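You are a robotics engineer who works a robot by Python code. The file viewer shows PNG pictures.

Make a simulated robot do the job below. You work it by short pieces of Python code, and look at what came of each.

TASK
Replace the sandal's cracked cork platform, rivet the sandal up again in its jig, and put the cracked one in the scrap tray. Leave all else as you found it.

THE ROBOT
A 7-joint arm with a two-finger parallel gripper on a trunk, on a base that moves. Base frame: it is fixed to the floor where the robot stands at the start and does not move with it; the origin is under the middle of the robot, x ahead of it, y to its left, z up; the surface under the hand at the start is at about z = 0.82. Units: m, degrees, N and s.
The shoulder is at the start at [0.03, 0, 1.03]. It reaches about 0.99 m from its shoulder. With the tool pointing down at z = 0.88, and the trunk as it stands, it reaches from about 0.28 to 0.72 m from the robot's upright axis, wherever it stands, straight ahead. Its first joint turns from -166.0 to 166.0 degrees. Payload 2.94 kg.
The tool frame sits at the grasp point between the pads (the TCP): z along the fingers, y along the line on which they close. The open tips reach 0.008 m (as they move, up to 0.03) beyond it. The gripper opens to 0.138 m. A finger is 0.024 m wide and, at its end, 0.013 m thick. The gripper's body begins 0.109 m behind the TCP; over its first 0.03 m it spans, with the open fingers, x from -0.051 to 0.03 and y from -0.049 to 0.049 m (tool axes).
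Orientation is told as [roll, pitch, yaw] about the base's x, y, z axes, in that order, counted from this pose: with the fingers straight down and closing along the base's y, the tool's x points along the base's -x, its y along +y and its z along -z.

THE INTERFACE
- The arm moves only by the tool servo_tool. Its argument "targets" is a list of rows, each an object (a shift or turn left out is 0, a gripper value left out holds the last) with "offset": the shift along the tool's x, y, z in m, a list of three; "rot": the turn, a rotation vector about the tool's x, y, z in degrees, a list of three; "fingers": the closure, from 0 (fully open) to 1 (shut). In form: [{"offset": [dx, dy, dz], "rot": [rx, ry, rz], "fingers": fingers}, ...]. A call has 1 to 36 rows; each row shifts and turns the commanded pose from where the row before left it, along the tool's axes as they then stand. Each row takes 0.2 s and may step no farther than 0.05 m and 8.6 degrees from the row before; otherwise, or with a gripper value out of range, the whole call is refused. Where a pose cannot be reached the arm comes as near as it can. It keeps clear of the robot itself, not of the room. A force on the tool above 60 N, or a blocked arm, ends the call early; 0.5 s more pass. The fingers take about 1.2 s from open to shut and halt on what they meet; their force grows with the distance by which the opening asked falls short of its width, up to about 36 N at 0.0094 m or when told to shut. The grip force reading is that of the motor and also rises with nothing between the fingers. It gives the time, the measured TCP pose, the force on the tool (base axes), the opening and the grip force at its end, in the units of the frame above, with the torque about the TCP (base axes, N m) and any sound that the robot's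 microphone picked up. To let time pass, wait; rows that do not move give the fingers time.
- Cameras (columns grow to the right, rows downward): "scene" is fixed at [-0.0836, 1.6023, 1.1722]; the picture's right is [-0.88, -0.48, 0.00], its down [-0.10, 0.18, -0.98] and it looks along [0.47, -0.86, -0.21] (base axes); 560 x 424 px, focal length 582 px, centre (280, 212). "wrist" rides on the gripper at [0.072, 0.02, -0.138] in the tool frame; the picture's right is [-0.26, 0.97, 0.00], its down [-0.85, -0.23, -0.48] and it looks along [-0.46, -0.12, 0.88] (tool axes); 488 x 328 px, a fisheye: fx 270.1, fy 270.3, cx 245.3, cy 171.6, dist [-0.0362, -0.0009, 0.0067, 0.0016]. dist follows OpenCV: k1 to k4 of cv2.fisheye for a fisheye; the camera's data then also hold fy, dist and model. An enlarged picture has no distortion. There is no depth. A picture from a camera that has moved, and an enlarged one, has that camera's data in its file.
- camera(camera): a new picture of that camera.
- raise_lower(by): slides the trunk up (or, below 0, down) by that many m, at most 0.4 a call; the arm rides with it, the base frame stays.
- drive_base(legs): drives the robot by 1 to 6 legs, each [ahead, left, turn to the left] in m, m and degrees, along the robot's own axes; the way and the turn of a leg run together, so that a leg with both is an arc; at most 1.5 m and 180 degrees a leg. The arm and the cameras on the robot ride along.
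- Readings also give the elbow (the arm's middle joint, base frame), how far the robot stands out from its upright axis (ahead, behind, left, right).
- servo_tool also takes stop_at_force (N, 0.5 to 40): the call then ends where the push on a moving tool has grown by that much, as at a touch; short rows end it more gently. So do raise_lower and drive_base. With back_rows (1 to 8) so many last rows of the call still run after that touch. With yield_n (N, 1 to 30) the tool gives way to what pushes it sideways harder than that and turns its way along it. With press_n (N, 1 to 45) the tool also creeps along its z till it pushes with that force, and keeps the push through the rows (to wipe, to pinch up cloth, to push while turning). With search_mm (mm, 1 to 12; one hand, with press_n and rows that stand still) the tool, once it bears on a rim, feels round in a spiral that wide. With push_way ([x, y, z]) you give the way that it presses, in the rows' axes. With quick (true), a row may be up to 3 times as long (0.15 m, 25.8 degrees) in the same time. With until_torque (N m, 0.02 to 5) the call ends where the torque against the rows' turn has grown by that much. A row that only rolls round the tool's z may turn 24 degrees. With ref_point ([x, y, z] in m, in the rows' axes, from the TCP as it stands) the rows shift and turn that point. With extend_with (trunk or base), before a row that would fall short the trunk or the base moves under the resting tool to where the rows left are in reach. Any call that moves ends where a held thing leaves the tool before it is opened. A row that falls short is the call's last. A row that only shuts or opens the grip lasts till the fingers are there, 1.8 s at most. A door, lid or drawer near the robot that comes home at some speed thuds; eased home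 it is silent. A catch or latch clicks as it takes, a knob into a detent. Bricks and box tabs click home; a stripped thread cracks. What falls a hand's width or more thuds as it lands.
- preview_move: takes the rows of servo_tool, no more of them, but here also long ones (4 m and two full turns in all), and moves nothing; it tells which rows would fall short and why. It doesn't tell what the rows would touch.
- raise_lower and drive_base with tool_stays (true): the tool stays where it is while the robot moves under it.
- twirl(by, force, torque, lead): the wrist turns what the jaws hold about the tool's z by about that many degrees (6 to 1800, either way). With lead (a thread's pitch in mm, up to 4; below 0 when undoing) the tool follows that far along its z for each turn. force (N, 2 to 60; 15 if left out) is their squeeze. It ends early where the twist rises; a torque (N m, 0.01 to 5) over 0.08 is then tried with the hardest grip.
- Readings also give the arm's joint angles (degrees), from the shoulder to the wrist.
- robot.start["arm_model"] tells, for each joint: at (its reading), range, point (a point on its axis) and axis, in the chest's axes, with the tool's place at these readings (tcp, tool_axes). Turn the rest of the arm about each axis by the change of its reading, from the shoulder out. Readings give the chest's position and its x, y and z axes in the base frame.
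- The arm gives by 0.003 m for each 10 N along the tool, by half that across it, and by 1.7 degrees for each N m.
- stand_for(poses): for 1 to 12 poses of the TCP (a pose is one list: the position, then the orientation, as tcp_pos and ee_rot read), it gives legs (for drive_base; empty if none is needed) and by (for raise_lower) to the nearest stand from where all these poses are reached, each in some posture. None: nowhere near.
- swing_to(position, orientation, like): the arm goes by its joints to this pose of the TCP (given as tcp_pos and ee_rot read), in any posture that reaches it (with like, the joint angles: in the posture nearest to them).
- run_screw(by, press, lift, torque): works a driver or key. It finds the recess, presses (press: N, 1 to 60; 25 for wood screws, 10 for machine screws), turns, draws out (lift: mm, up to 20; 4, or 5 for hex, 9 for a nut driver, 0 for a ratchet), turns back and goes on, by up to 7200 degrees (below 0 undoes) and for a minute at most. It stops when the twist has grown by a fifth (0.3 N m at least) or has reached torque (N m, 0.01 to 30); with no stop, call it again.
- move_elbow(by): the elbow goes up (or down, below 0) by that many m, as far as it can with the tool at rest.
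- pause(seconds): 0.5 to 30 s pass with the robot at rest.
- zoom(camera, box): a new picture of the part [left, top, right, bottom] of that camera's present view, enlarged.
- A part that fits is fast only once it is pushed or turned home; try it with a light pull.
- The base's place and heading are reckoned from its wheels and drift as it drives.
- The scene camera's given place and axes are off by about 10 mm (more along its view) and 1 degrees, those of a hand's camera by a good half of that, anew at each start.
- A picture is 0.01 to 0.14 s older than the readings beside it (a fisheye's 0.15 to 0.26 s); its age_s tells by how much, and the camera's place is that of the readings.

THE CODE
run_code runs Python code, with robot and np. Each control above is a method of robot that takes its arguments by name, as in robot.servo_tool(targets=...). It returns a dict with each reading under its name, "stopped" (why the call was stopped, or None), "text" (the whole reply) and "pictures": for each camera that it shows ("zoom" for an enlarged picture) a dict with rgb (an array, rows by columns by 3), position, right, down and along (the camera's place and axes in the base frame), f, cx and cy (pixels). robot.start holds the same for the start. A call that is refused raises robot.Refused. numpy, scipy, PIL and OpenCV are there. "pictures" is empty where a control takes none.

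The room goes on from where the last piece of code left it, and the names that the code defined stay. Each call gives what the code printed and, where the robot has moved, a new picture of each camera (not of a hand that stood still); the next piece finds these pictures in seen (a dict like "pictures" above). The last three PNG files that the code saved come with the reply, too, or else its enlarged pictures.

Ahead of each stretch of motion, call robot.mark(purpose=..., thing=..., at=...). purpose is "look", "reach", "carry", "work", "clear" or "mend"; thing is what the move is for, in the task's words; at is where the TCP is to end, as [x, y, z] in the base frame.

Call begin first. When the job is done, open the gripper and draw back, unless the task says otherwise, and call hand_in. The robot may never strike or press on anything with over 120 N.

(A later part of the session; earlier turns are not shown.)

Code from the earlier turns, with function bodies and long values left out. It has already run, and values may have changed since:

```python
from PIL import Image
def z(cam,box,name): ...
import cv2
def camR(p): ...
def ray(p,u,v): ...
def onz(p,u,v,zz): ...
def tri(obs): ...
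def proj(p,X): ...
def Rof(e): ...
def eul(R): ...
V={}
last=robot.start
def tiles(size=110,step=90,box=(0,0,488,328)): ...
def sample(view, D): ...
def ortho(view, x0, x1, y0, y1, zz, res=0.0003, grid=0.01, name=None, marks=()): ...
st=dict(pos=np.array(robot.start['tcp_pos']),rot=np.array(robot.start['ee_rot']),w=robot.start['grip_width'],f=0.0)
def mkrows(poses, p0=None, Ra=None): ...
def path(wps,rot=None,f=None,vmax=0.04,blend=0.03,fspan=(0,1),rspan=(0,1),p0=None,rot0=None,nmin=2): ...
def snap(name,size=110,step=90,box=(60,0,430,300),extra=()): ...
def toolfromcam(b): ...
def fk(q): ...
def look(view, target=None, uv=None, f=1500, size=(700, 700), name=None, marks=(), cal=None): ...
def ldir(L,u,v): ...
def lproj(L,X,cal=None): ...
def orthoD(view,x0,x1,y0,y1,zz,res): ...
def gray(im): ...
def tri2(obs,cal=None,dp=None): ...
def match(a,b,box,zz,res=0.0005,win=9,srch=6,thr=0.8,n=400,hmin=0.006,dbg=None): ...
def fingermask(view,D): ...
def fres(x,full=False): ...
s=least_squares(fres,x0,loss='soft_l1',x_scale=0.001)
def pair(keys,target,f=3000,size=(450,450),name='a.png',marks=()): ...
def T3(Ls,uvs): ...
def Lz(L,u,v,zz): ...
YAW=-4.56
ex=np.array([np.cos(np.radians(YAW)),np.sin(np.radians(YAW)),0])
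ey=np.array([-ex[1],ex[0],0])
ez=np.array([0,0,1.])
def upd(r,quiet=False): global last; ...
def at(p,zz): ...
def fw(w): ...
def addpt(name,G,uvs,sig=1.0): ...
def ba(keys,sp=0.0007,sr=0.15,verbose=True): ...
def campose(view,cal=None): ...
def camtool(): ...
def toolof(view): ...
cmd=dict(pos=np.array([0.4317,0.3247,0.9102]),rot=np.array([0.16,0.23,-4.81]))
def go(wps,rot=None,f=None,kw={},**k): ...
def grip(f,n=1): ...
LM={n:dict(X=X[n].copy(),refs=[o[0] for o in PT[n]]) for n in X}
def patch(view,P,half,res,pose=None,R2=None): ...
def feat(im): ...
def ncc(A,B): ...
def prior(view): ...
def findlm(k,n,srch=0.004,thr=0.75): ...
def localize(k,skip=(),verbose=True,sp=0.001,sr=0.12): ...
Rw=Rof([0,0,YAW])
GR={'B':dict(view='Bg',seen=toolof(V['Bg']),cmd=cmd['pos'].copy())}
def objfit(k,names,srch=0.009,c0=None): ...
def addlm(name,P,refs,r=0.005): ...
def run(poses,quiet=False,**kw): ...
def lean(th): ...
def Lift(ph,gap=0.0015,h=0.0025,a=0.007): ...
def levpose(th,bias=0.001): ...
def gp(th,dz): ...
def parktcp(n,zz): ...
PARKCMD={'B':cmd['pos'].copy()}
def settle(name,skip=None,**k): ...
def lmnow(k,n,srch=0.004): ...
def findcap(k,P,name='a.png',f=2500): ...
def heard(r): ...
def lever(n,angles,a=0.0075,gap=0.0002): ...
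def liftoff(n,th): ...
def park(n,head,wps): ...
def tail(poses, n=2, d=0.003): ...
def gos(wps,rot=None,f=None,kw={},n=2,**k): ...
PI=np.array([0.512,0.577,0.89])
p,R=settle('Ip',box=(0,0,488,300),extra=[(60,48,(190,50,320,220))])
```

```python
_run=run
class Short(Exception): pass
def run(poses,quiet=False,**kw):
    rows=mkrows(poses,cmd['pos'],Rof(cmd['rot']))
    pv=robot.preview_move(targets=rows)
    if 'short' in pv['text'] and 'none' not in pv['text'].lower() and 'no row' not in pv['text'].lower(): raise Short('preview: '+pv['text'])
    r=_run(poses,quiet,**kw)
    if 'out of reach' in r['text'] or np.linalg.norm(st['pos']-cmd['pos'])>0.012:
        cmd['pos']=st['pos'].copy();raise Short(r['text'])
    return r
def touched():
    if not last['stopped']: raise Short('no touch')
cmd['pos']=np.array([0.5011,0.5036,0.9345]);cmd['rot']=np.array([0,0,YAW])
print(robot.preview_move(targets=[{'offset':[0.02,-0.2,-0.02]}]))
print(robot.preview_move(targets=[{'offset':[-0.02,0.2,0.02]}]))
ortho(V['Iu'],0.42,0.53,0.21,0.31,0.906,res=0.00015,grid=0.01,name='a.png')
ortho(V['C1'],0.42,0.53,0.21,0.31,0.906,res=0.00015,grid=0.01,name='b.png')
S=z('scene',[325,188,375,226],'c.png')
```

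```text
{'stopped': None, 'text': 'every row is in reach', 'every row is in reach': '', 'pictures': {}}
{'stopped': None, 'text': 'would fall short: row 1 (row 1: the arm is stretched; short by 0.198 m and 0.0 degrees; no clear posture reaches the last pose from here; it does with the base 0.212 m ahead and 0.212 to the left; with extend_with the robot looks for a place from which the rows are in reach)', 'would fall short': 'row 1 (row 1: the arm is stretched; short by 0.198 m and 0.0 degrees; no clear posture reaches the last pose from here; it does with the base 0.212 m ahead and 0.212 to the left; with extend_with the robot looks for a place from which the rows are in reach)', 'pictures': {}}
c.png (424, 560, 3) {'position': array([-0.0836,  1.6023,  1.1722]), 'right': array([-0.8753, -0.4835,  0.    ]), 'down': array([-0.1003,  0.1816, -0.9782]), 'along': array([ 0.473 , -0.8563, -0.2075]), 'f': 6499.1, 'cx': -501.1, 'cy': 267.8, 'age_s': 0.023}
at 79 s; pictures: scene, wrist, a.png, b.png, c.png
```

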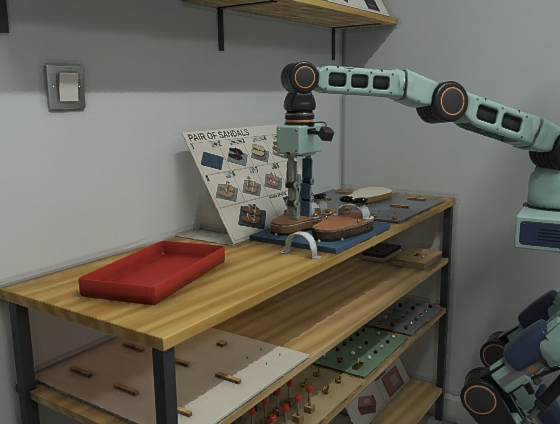

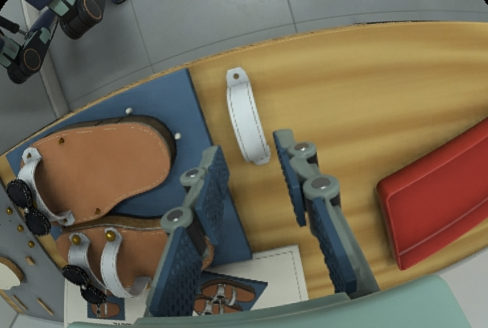

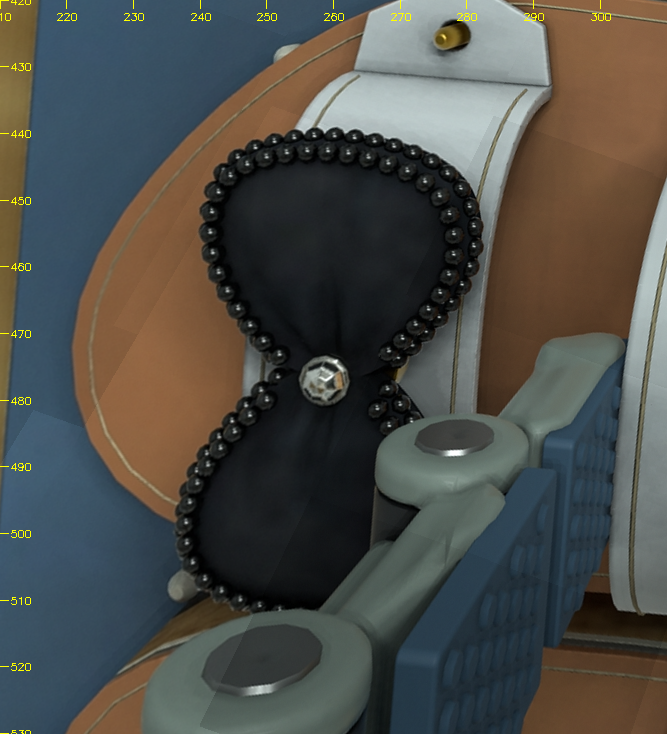

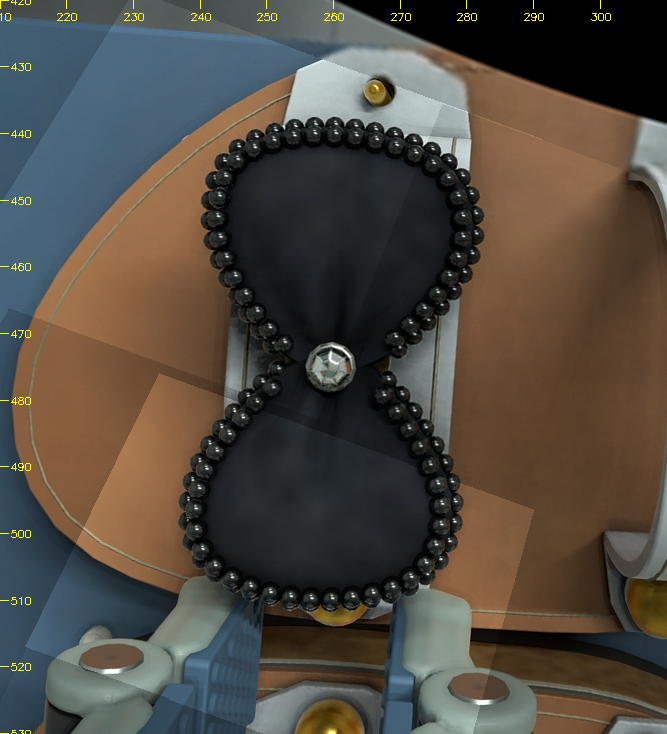

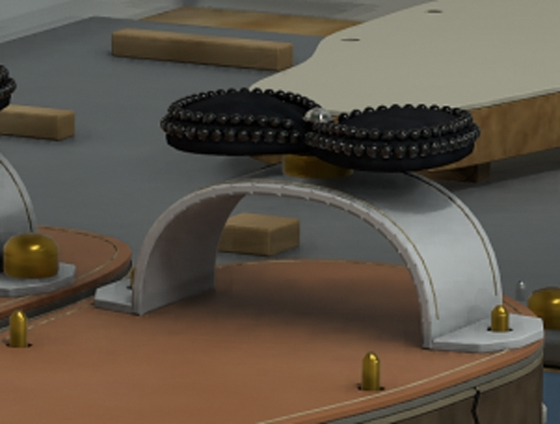

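```python
def run(poses,quiet=False,**kw):
    rows=mkrows(poses,cmd['pos'],Rof(cmd['rot']))
    if 'extend_with' not in kw:
        pv=robot.preview_move(targets=rows)
        if pv['text']!='every row is in reach': raise Short('preview: '+pv['text'])
    r=_run(poses,quiet,**kw)
    if 'out of reach' in r['text'] or np.linalg.norm(st['pos']-cmd['pos'])>0.012:
        cmd['pos']=st['pos'].copy();raise Short(r['text'])
    return r
STo=np.array([0.4752,0.2597,0.913])
robot.mark(purpose='reach',thing='toe strap',at=list(STo))
gos([[0.492,0.45,0.955],at(STo,0.965),STo],vmax=0.045,blend=0.03,f=fw(0.054),fspan=(0.1,0.6))
SW=dict(box=(60,0,430,300),extra=[(60,48,(190,50,320,220))])
p,R=settle('T1',**SW)
Ls=pair(['T1'],[0.465,0.26,0.885],f=1300,size=(700,750),name='a.png')
S=z('scene',[325,180,385,230],'b.png')
```

```text
t 81.4 pos [0.4756 0.2566 0.9125] rot [ 0.17  0.16 -4.69] F [-0.4, 1.2, -0.1] M [0.02, -0.02, 0.01] w 0.0533 g 0.0 stop None ['mean force: [0.3, -0.08, -0.55]']
   meas-cmd mm [ 0.4 -3.1 -0.5] [ 0.17  0.16 -0.13]
    ['mean force: [-0.48, -0.36, 0.3]'] [0.0, 0.01, 0.01] 0.0533
T1 seen [0.4758 0.2568 0.9126] [ 0.11 -0.04 -4.61] n 10 / 11 rms 0.86 corr [ 0.3  0.2 -0.2] [-0.06 -0.18  0.09] seen-cmd [ 0.6 -2.9 -0.4]
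b.png (424, 560, 3) {'position': array([-0.0836,  1.6023,  1.1722]), 'right': array([-0.8753, -0.4835,  0.    ]), 'down': array([-0.1003,  0.1816, -0.9782]), 'along': array([ 0.473 , -0.8563, -0.2075]), 'f': 4939.3, 'cx': -356.0, 'cy': 271.4, 'age_s': 0.049}
at 82 s; pictures: scene, wrist, a.png, b.png
```

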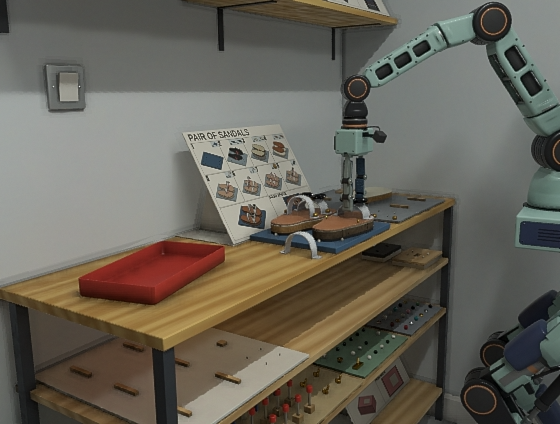

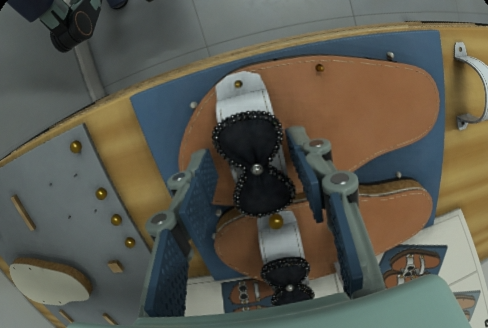

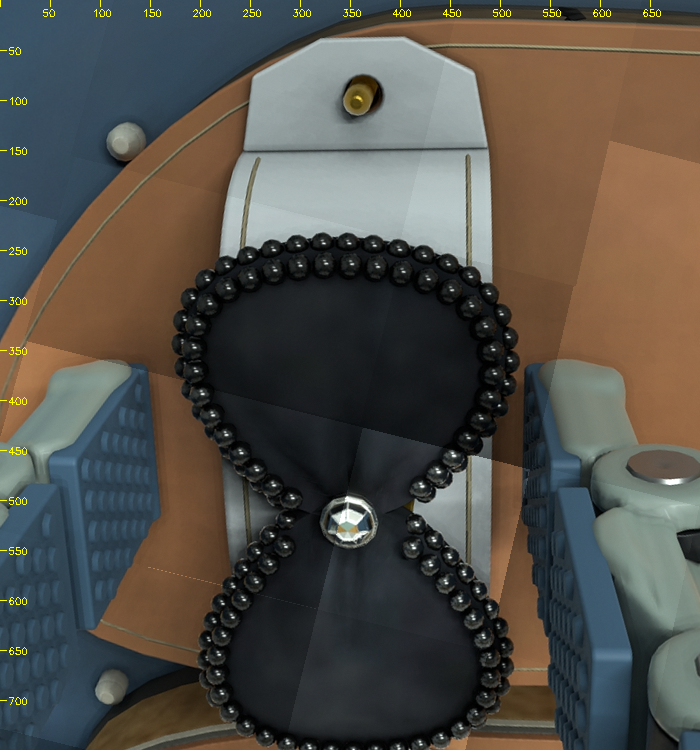

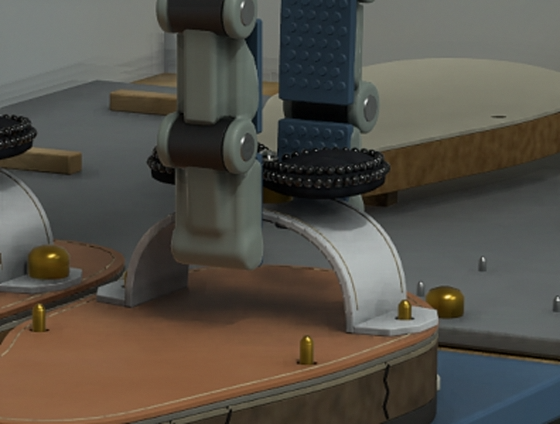

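```python
g=Lz(Ls[0],349,521,0.9108);hA=Lz(Ls[0],363,94,0.865);e=R.T@(g-p);print(g,hA,e,R.T@(hA-p))
cmd['pos']=cmd['pos']-0.002*ey
t=cmd['pos']+e[1]*ey-e[0]*ex
run([(t,Rw,fw(0.046)),(t,Rw,fw(0.042)),(t,Rw,fw(0.042))])
grip(fw(0.029))
p,R=settle('Tg',**SW)
GR['T']=dict(view='Tg',seen=(p,R),cmd=cmd['pos'].copy())
Ls=pair(['T1','Tg'],[0.465,0.26,0.885],f=1300,size=(600,750),name='a.png')
S=z('scene',[325,180,385,230],'b.png')
```

```text
[0.4748 0.2608 0.9108] [0.4292 0.2643 0.865 ] [0.0013 0.004  0.0018] [0.0471 0.0036 0.0476]
t 82.8 pos [0.4749 0.26   0.9133] rot [ 0.27  0.14 -4.61] F [-0.6, -0.6, -0.4] M [0.0, 0.01, 0.01] w 0.0417 g 0.0 stop None ['mean force: [0.12, 0.21, 0.33]']
   meas-cmd mm [ 0.8 -1.7  0.3] [ 0.27  0.14 -0.05]
t 83.6 pos [0.4749 0.26   0.9133] rot [ 0.27  0.13 -4.61] F [1.0, -1.0, -0.1] M [0.01, -0.03, 0.01] w 0.0358 g 20.5 stop None ['mean force: [0.07, -0.14, -0.35]']
   meas-cmd mm [ 0.8 -1.8  0.3] [ 0.27  0.13 -0.05]
    ['mean force: [-0.25, -0.64, 0.12]'] [-0.01, 0.0, 0.02] 0.0358
Tg seen [0.4752 0.2608 0.913 ] [ 0.14 -0.08 -4.58] n 11 / 11 rms 1.11 corr [ 0.3  0.9 -0.4] [-0.14 -0.2   0.02] seen-cmd [ 1.2 -0.9 -0. ]
b.png (424, 560, 3) {'position': array([-0.0836,  1.6023,  1.1722]), 'right': array([-0.8753, -0.4835,  0.    ]), 'down': array([-0.1003,  0.1816, -0.9782]), 'along': array([ 0.473 , -0.8563, -0.2075]), 'f': 4939.3, 'cx': -356.0, 'cy': 271.4, 'age_s': 0.041}
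at 84 s; pictures: scene, wrist, a.png, b.png
```

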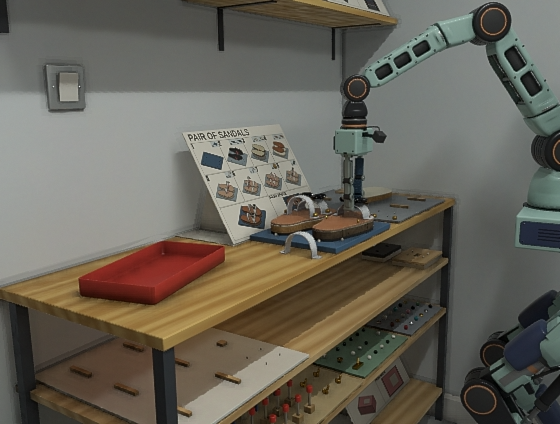

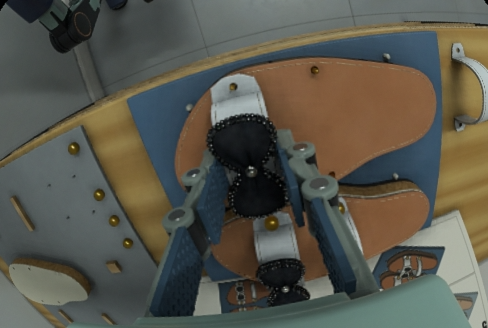

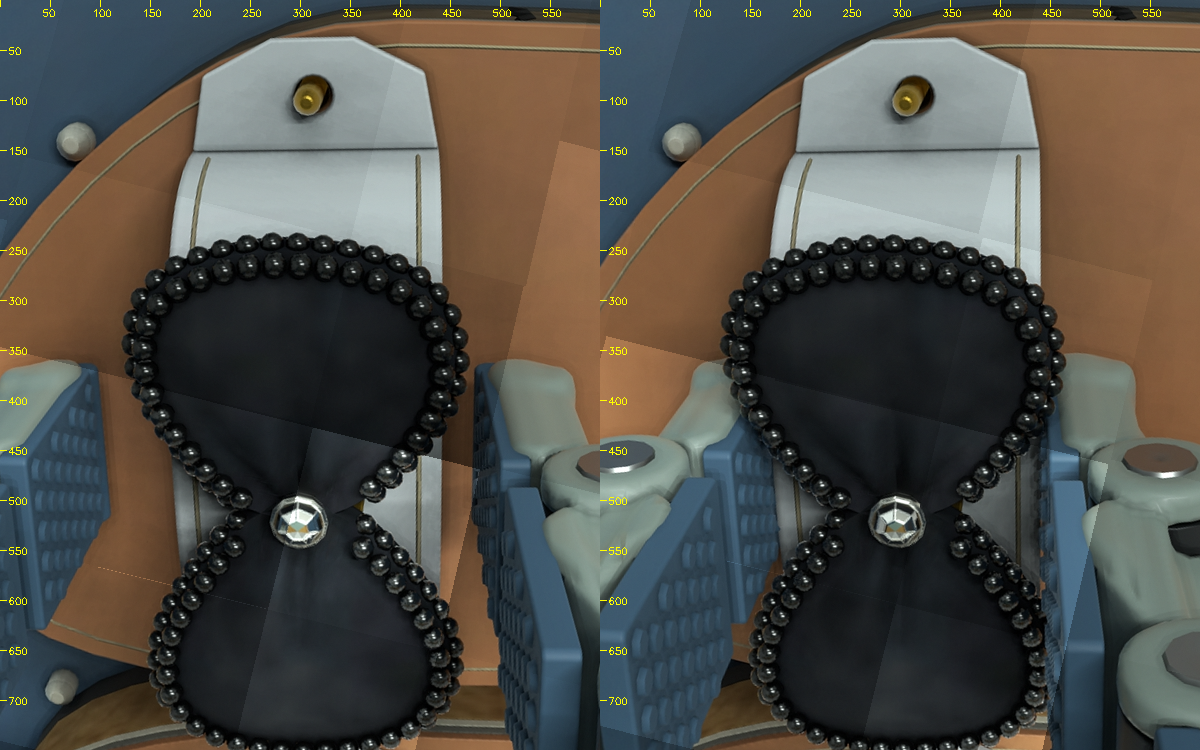

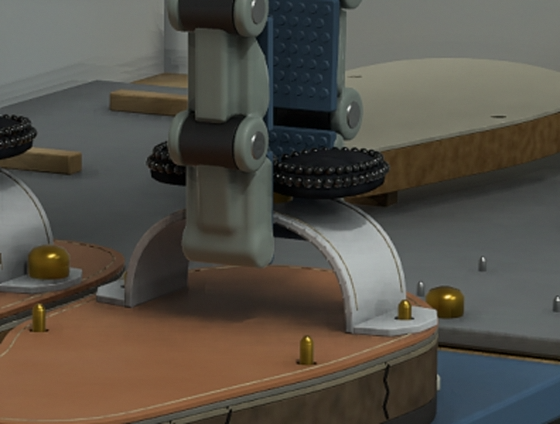

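```python
PTo=np.array([0.485,0.1295,0.871])
robot.mark(purpose='carry',thing='toe strap',at=list(PTo))
gos([cmd['pos']+0.013*ez],vmax=0.004,kw=dict(stop_at_force=4),n=1)
p,R=settle('Tu',**SW)
Ls=pair(['Tg','Tu'],[0.465,0.26,0.885],f=1300,size=(600,750),name='a.png')
S=z('scene',[325,180,385,230],'b.png')
ortho(V['Tu'],0.39,0.66,0.04,0.22,0.824,res=0.0003,grid=0.02,name='c.png',marks=[PTo+a*ex+b*ey for a in(-0.054,0.054) for b in (-0.018,0.018)])
```

```text
t 85.7 pos [0.4754 0.2618 0.9273] rot [ 0.13  0.04 -4.64] F [0.8, -0.7, -0.5] M [0.02, -0.01, 0.01] w 0.0358 g 19.9 stop None []
   meas-cmd mm [1.3 0.  1.3] [ 0.13  0.04 -0.08]
    ['mean force: [0.22, 0.17, -0.2]'] [0.03, 0.02, -0.06] 0.0358
Tu seen [0.475  0.2621 0.9263] [ 0.12 -0.04 -4.6 ] n 10 / 11 rms 0.93 corr [-0.5  0.3 -0.8] [-0.02 -0.07  0.04] seen-cmd [0.9 0.4 0.3]
b.png (424, 560, 3) {'position': array([-0.0836,  1.6023,  1.1722]), 'right': array([-0.8753, -0.4835,  0.    ]), 'down': array([-0.1003,  0.1816, -0.9782]), 'along': array([ 0.473 , -0.8563, -0.2075]), 'f': 4939.3, 'cx': -356.0, 'cy': 271.4, 'age_s': 0.043}
at 86 s; pictures: scene, wrist, a.png, b.png, c.png
```

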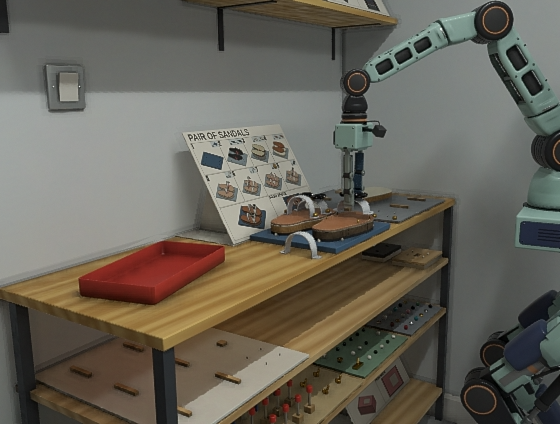

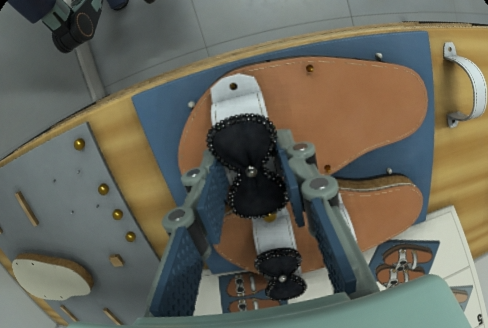

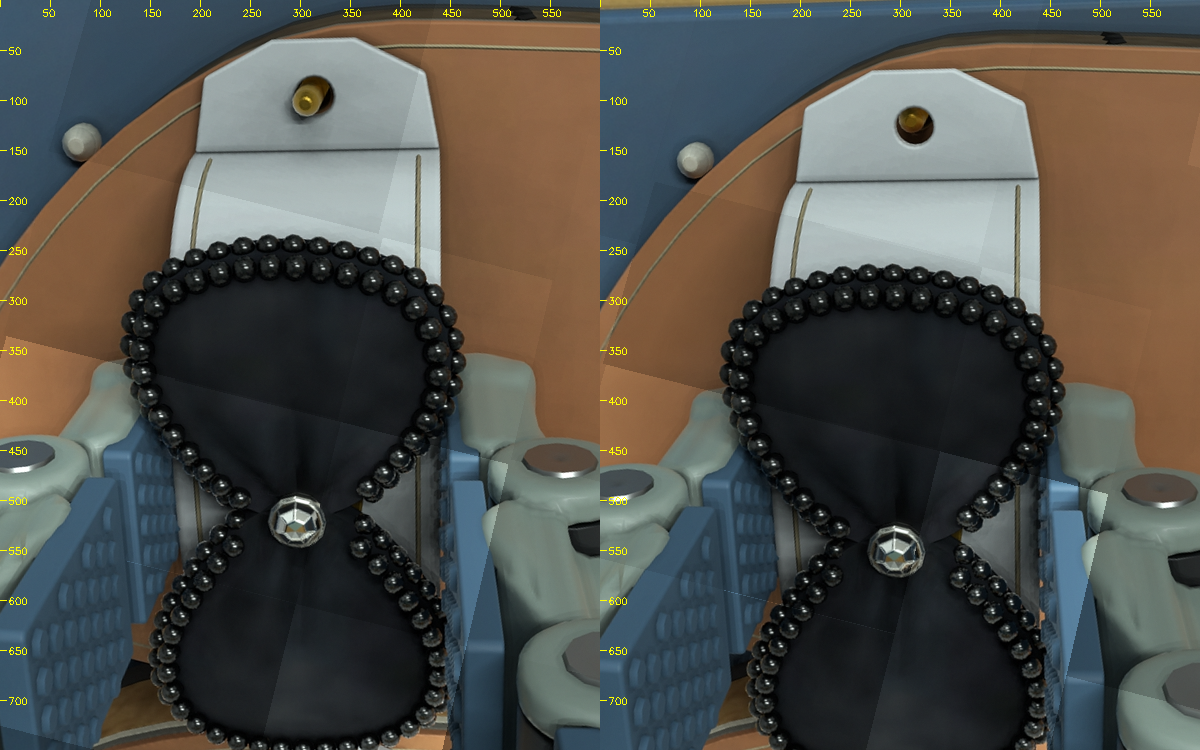

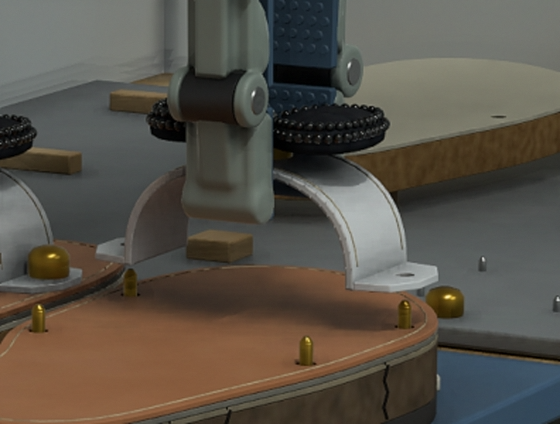

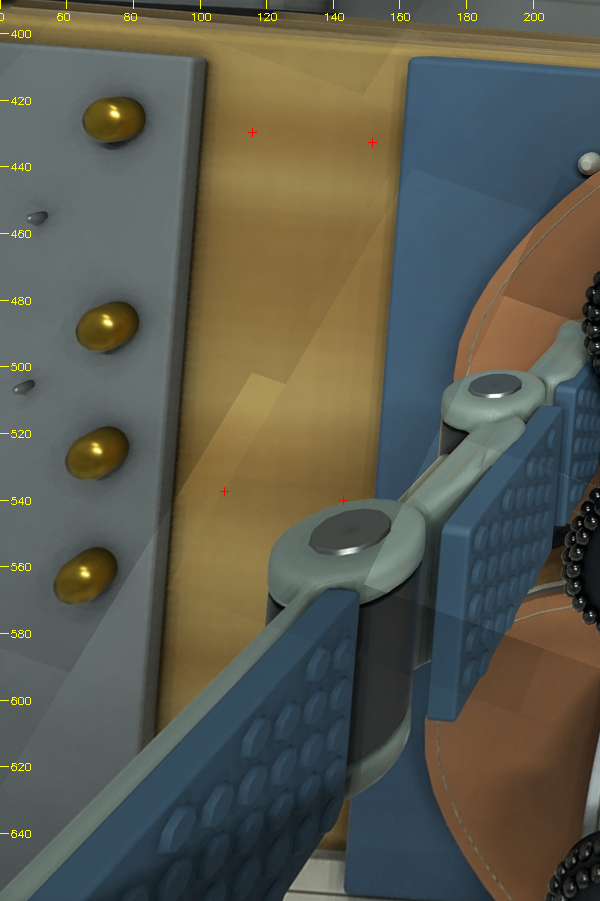

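```python
PTo=np.array([0.485,0.129,0.871])
go([[0.476,0.245,0.935],at(PTo,0.93),at(PTo,0.878)],vmax=0.04,blend=0.03)
go([at(PTo,0.866)],vmax=0.003,kw=dict(stop_at_force=3));touched()
assert abs(st['pos'][2]-0.871)<0.003
p,R=settle('Tp0',**SW)
robot.mark(purpose='clear',thing='toe strap',at=list(at(PTo,0.93)))
grip(fw(0.052));PARKCMD['T']=cmd['pos'].copy()
p,R=settle('Tp',box=(0,0,488,300),extra=[(60,48,(190,50,320,220))])
Ls=pair(['Tp0','Tp'],at(PTo,0.843)-0.01*ex,f=1300,size=(600,750),name='a.png')
S=z('scene',[305,195,385,250],'b.png')
S2=z('scene',[308,215,348,245],'c.png')
```

```text
t 88.0 pos [0.4857 0.1308 0.8787] rot [-0.19 -0.08 -4.65] F [0.4, -0.1, -0.3] M [0.01, 0.0, 0.0] w 0.0358 g 20.0 stop None []
   meas-cmd mm [0.7 1.8 0.7] [-0.19 -0.08 -0.09]
t 89.9 pos [0.4866 0.1299 0.8692] rot [-0.06 -0.07 -4.77] F [0.1, -0.4, 0.7] M [-0.01, -0.01, -0.01] w 0.0358 g 20.2 stop stopped in row 6: the force on the tool changed by as much as was asked; the commanded pose now lies on the row's line, as far along as the tool got ["stopped in row 6: the force on the tool changed by as much as was asked; the commanded pose now lies on the row's line, as far along as the tool got"]
   meas-cmd mm [1.6 0.9 0.4] [-0.06 -0.07 -0.21]
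    ['mean force: [0.23, 0.09, 0.14]'] [-0.03, -0.01, -0.01] 0.0358
Tp0 seen [0.4866 0.1293 0.8679] [-0.07 -0.19 -4.66] n 5 / 6 rms 1.45 corr [-0.1 -0.7 -1.3] [-0.02 -0.11  0.12] seen-cmd [ 1.6  0.3 -0.8]
t 90.9 pos [0.4865 0.1302 0.8692] rot [-0.07 -0.07 -4.77] F [1.0, 0.4, 0.4] M [0.0, 0.0, 0.01] w 0.0516 g 0.0 stop None ['mean force: [0.35, 0.02, -0.39]']
   meas-cmd mm [1.5 1.2 0.4] [-0.07 -0.07 -0.21]
    ['mean force: [0.02, -0.29, -0.17]'] [-0.05, -0.03, -0.03] 0.0516
Tp seen [0.4864 0.1296 0.8679] [-0.1  -0.29 -4.67] n 5 / 5 rms 1.11 corr [-0.1 -0.6 -1.4] [-0.05 -0.21  0.11] seen-cmd [ 1.4  0.6 -0.9]
b.png (424, 560, 3) {'position': array([-0.0836,  1.6023,  1.1722]), 'right': array([-0.8753, -0.4835,  0.    ]), 'down': array([-0.1003,  0.1816, -0.9782]), 'along': array([ 0.473 , -0.8563, -0.2075]), 'f': 4077.3, 'cx': -175.0, 'cy': 138.5, 'age_s': 0.043}
c.png (424, 560, 3) {'position': array([-0.0836,  1.6023,  1.1722]), 'right': array([-0.8753, -0.4835,  0.    ]), 'down': array([-0.1003,  0.1816, -0.9782]), 'along': array([ 0.473 , -0.8563, -0.2075]), 'f': 8154.5, 'cx': -392.0, 'cy': -40.0, 'age_s': 0.043}
at 91 s; pictures: scene, wrist, a.png, b.png, c.png
```

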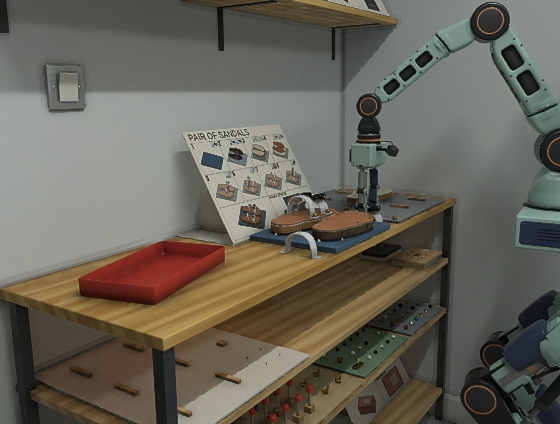

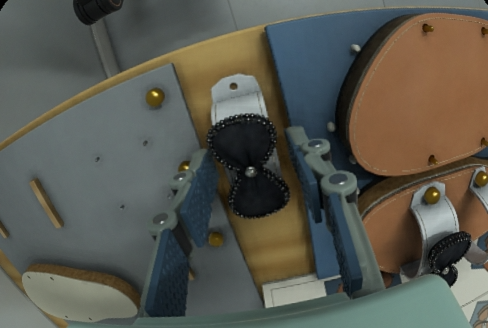

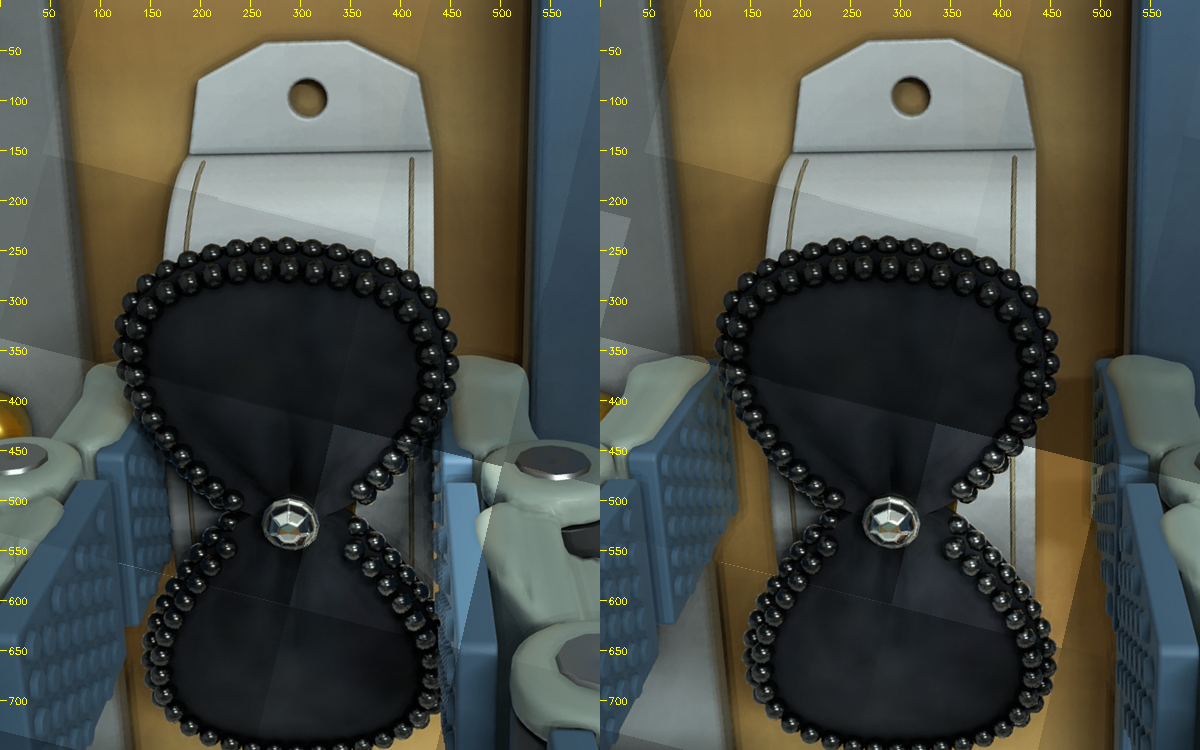

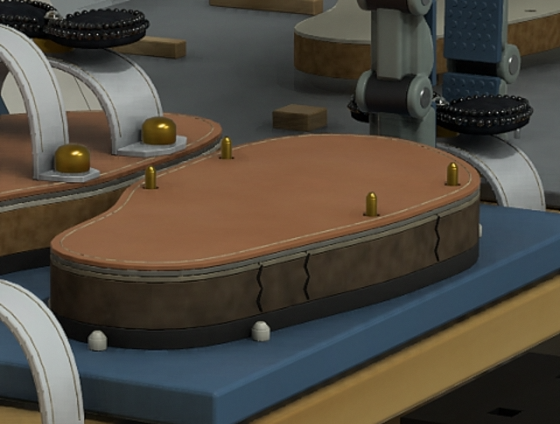

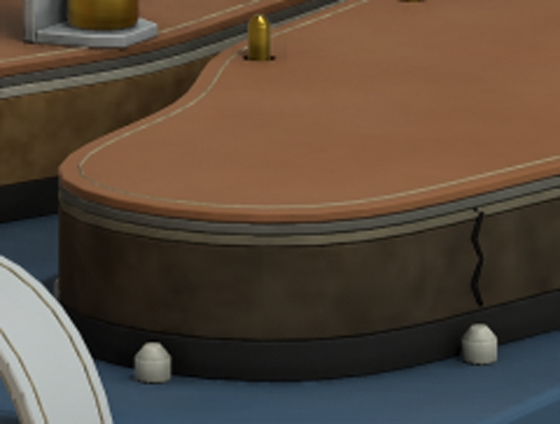

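```python
J0=np.array([0.4078,0.1675,0.0])   # jig's near right corner
def jw(u,v,zz=0.0): return J0+u*ex+v*ey+zz*ez
def wj(P): return np.array([(P-J0)@ex,(P-J0)@ey,P[2]])
def orthoJ(view,u0,u1,v0,v1,zz,res=0.0003,grid=0.02,name=None,marks=()):
    us=np.arange(u0,u1,res)+res/2;vs=np.arange(v0,v1,res)+res/2
    P=J0+us[:,None,None]*ex+vs[None,:,None]*ey+zz*ez
    o,Rc=campose(view);im=sample(view,(P-o)@Rc).copy()
    if grid:
        for x in np.arange(np.ceil(u0/grid)*grid,u1,grid):
            v=int((x-u0)/res);cv2.line(im,(0,v),(8,v),(255,255,0),1);cv2.putText(im,'%d'%round(x*1000),(10,v+4),0,0.35,(255,255,0),1)
        for y in np.arange(np.ceil(v0/grid)*grid,v1,grid):
            u=int((y-v0)/res);cv2.line(im,(u,0),(u,8),(255,255,0),1);cv2.putText(im,'%d'%round(y*1000),(u-10,20),0,0.35,(255,255,0),1)
    for m in marks:
        q=wj(np.array(m));cv2.drawMarker(im,(int((q[1]-v0)/res),int((q[0]-u0)/res)),(255,0,0),cv2.MARKER_CROSS,9,1)
    if name: Image.fromarray(im).save(name)
    return im
a=orthoJ(V['Iu'],-0.01,0.17,0.0,0.30,0.863,res=0.00025,name='a.png')
b=orthoJ(V['Tu'],-0.01,0.17,0.0,0.30,0.863,res=0.00025,name='b.png')
c=orthoJ(V['Ip'],-0.01,0.17,0.0,0.30,0.863,res=0.00025,name='c.png')
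```

```text
at 91 s; pictures: a.png, b.png, c.png
```

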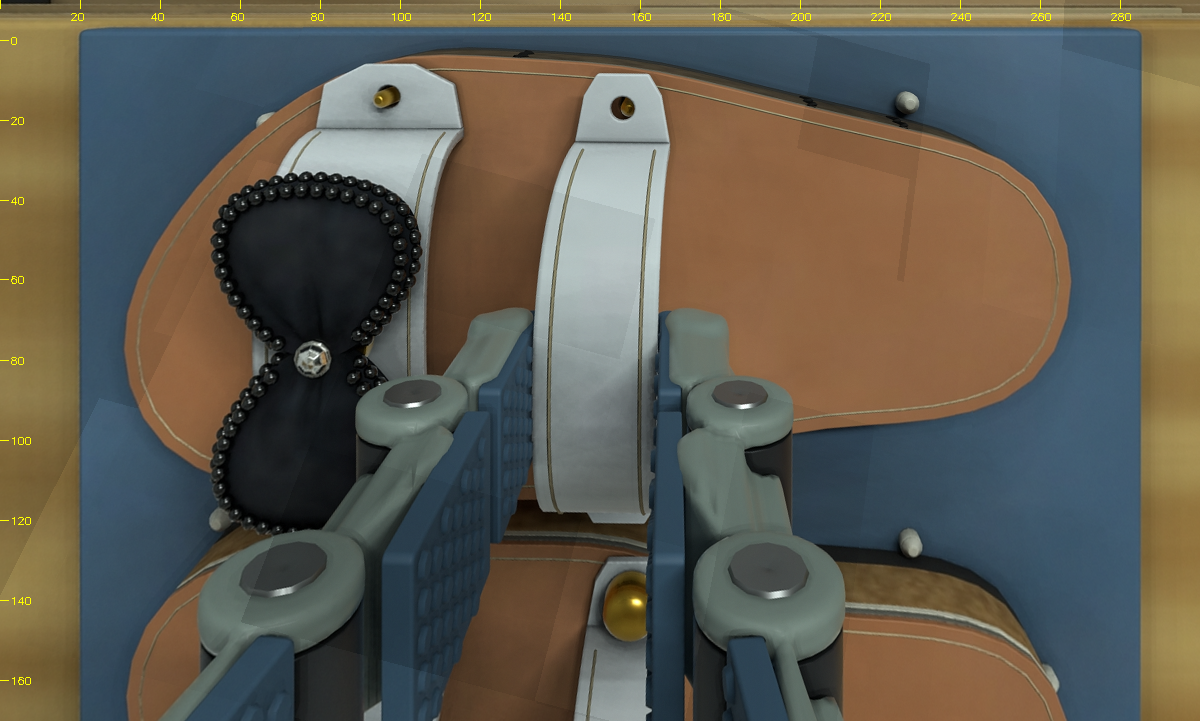

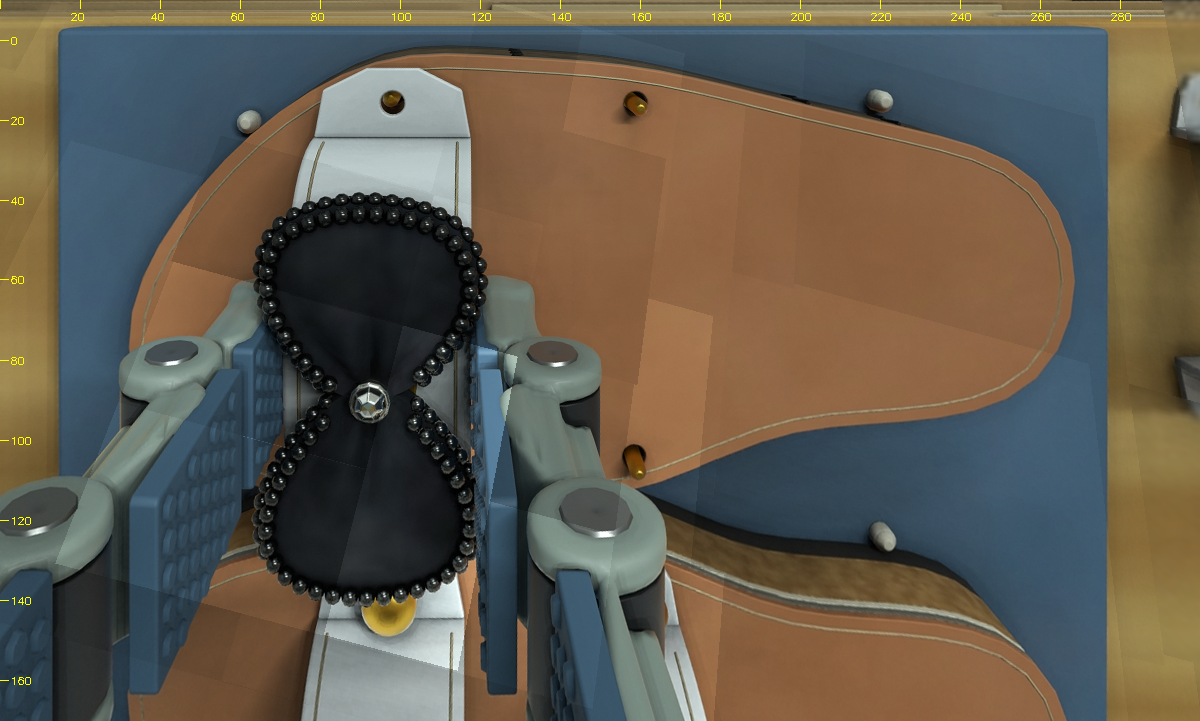

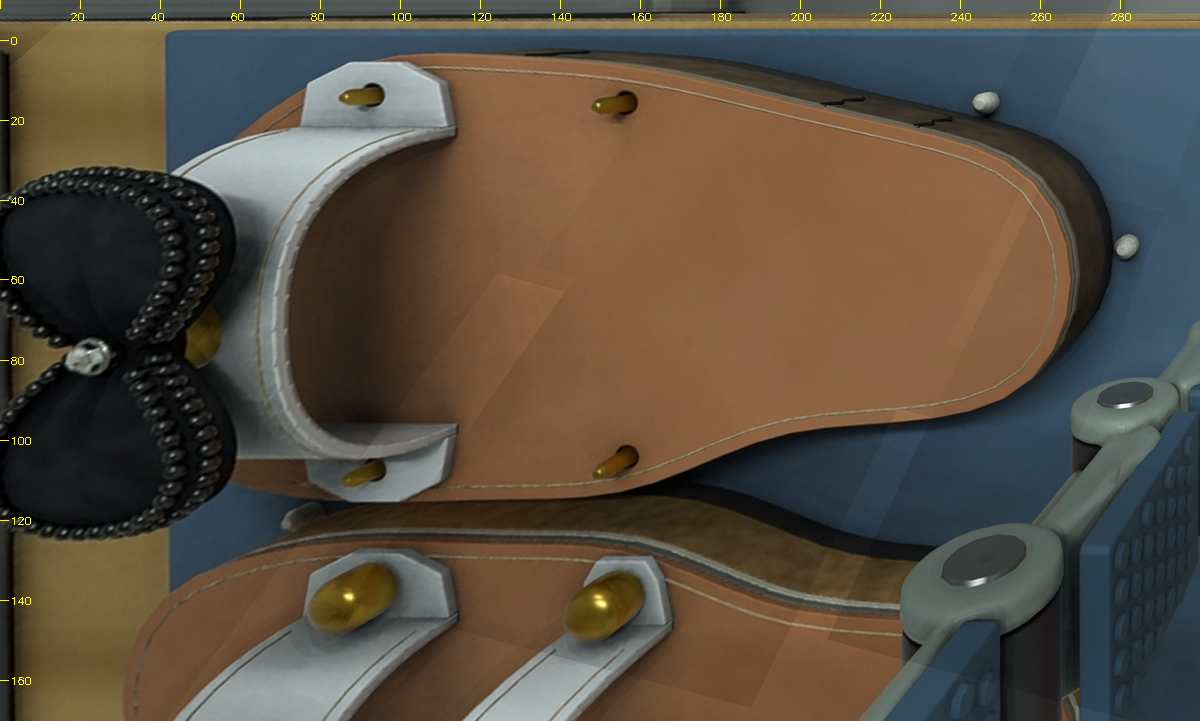

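```python
ot,Rt=camtool();b_,c_,d_=s.x[8],s.x[9],s.x[10];print(b_,c_,d_)
def toolpatch(k,xplane,y0,y1,z0,z1,res=0.0001):
    ys=np.arange(y0,y1,res)+res/2;zs=np.arange(z1,z0,-res)-res/2
    P=np.stack(np.broadcast_arrays(np.full((1,1),xplane),ys[None,:],zs[:,None]),-1);return sample(V[k],(P-ot)@Rt)
def pinpos(k,side):
    w=V[k]['w'];yc=side*(w/2+c_);zc=(0.0297 if w<0.1 else 0.0081)-d_
    if 0.06<w<0.12: zc=ZT(w)-d_
    ref=feat(toolpatch('s1',b_,side*(0.015+c_)-0.008,side*(0.015+c_)+0.008,0.0297-d_-0.008,0.0297-d_+0.008))[15:-15,15:-15]
    B=feat(toolpatch(k,b_,yc-0.012,yc+0.012,zc-0.012,zc+0.012))[15:-15,15:-15];m=ncc(np.ascontiguousarray(ref),np.ascontiguousarray(B))
    return None if m is None else (round(m[0],2),round((yc+m[1]*0.0001)*1000,2),round((zc-m[2]*0.0001+d_)*1000,2))
for k in ['Bg','Bo','Ag','D1','B3','A1','Ig','s1','I1','Tg','Tp','T1','s0']:
    print(k,V[k]['w'],pinpos(k,-1),pinpos(k,1))
```

```text
0.013150086286396141 0.013000474169288996 0.03680762610508618
Bg 0.0132 (0.85, np.float64(-18.95), np.float64(28.3)) (0.97, np.float64(18.98), np.float64(28.32))
Bo 0.0132 (0.82, np.float64(-18.92), np.float64(28.3)) (0.98, np.float64(18.99), np.float64(28.33))
Ag 0.0131 (0.93, np.float64(-18.94), np.float64(28.3)) (0.96, np.float64(18.99), np.float64(28.33))
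D1 0.0188 (0.82, np.float64(-22.37), np.float64(28.96)) (0.88, np.float64(22.44), np.float64(29.0))
B3 0.022 (0.81, np.float64(-23.86), np.float64(29.22)) (0.97, np.float64(23.88), np.float64(29.22))
A1 0.0217 (0.84, np.float64(-23.76), np.float64(29.18)) (0.98, np.float64(23.78), np.float64(29.21))
Ig 0.0222 (0.79, np.float64(-23.56), np.float64(29.16)) (0.97, np.float64(23.6), np.float64(29.18))
s1 0.03 (1.0, np.float64(-28.0), np.float64(29.7)) (1.0, np.float64(28.0), np.float64(29.7))
I1 0.0361 (0.75, np.float64(-31.05), np.float64(29.85)) (0.97, np.float64(31.04), np.float64(29.86))
Tg 0.0358 (0.8, np.float64(-30.37), np.float64(29.82)) (0.93, np.float64(30.39), np.float64(29.83))
Tp 0.0516 (0.78, np.float64(-38.82), np.float64(29.57)) (0.85, np.float64(38.91), np.float64(29.64))
T1 0.0533 (0.8, np.float64(-39.55), np.float64(29.54)) (0.94, np.float64(39.54), np.float64(29.59))
s0 0.1381 (0.57, np.float64(-81.38), np.float64(8.24)) (0.76, np.float64(81.64), np.float64(8.16))
at 91 s; pictures: none, as the robot has not moved
```

```python
def ZT(w): return 0.0299-(0.065-np.sqrt(0.065**2-(w/2-0.0205)**2))
YW=YAW+90-4.25
GW=jw(0.0584,0.213,0.8728)
robot.mark(purpose='reach',thing='cracked cork platform',at=list(GW))
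gos([at(cmd['pos'],0.935),jw(0.062,0.15,0.95),at(GW,0.945),at(GW,0.915)],rot=[0,0,YW],f=fw(0.099),vmax=0.04,blend=0.03,rspan=(0.13,0.92),fspan=(0.2,0.8))
SF=dict(box=(0,0,488,300),extra=[(70,55,(110,0,390,180))])
p,R=settle('K1',**SF)
orthoJ(V['K1'],-0.03,0.25,-0.0,0.36,0.863,res=0.0003,name='a.png',marks=[LM[n]['X'] for n in ['capoB']])
```

```text
t 95.2 pos [0.4838 0.3752 0.9147] rot [ 0.22  0.23 81.29] F [0.2, 0.4, 0.5] M [0.01, -0.02, 0.01] w 0.0986 g 0.3 stop None ['mean force: [0.47, 0.03, -0.51]']
   meas-cmd mm [ 0.9 -0.  -0.3] [0.22 0.23 0.1 ]
    ['mean force: [0.07, 0.17, 0.16]'] [-0.02, 0.01, 0.02] 0.0986
K1 seen [0.4839 0.3759 0.9133] [ 0.23  0.17 81.26] n 1 / 4 rms 1.7 corr [-0.   0.8 -1.6] [ 0.04  0.01 -0.01] seen-cmd [ 0.9  0.7 -1.7]
at 96 s; pictures: scene, wrist, a.png
```

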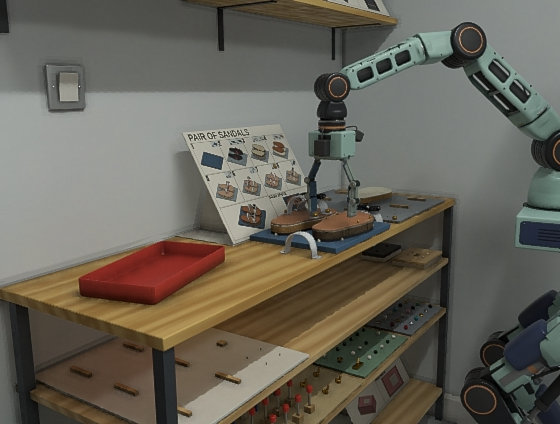

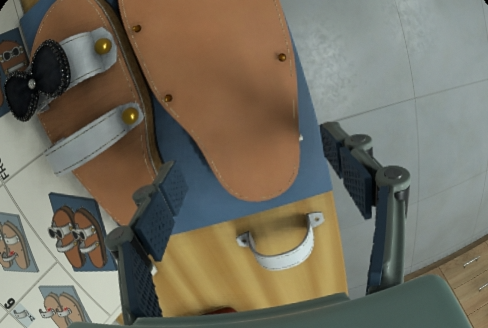

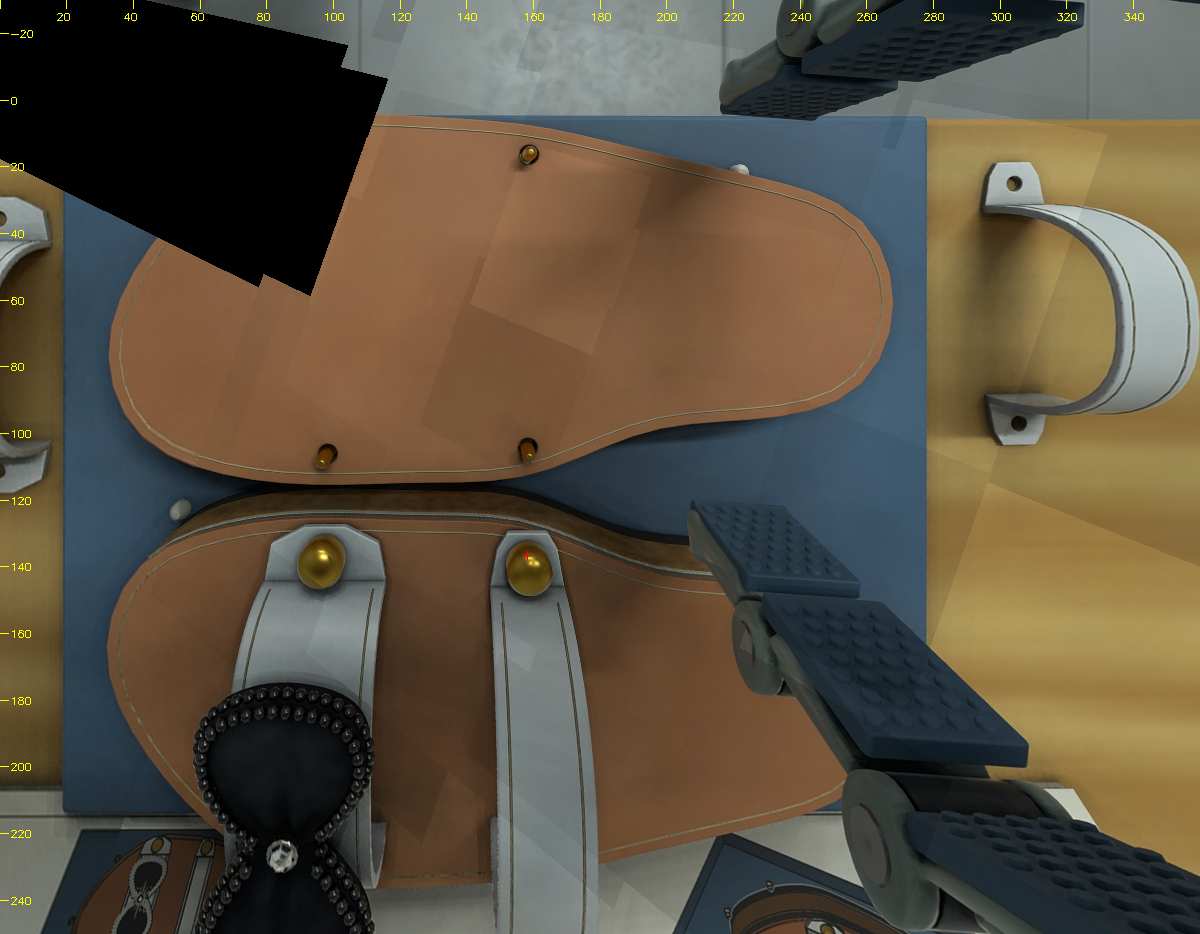

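```python
gos([GW+0.0003*ez-0.0006*ex],vmax=0.015,n=1)
p,R=settle('K2',**SF)
orthoJ(V['K2'],-0.03,0.25,0.06,0.36,0.8645,res=0.0003,name='a.png')
S=z('scene',[305,195,385,250],'b.png')
S2=z('scene',[335,215,375,245],'c.png')
```

```text
t 96.9 pos [0.4829 0.3752 0.8695] rot [ 0.21  0.34 81.33] F [-0.2, -0.1, -0.7] M [0.01, 0.02, 0.03] w 0.0986 g 0.1 stop None []
   meas-cmd mm [ 0.6 -0.  -3.6] [0.21 0.34 0.14]
    ['mean force: [0.3, -0.12, -0.24]'] [0.01, 0.01, -0.01] 0.0986
K2 seen [0.4832 0.3763 0.8699] [ 0.18  0.28 81.33] n 2 / 2 rms 0.12 corr [ 0.1  1.  -0.1] [0.   0.   0.02] seen-cmd [ 0.9  1.  -3.2]
b.png (424, 560, 3) {'position': array([-0.0836,  1.6023,  1.1722]), 'right': array([-0.8753, -0.4835,  0.    ]), 'down': array([-0.1003,  0.1816, -0.9782]), 'along': array([ 0.473 , -0.8563, -0.2075]), 'f': 4077.3, 'cx': -175.0, 'cy': 138.5, 'age_s': 0.041}
c.png (424, 560, 3) {'position': array([-0.0836,  1.6023,  1.1722]), 'right': array([-0.8753, -0.4835,  0.    ]), 'down': array([-0.1003,  0.1816, -0.9782]), 'along': array([ 0.473 , -0.8563, -0.2075]), 'f': 8154.5, 'cx': -770.0, 'cy': -40.0, 'age_s': 0.041}
at 97 s; pictures: scene, wrist, a.png, b.png, c.png
```

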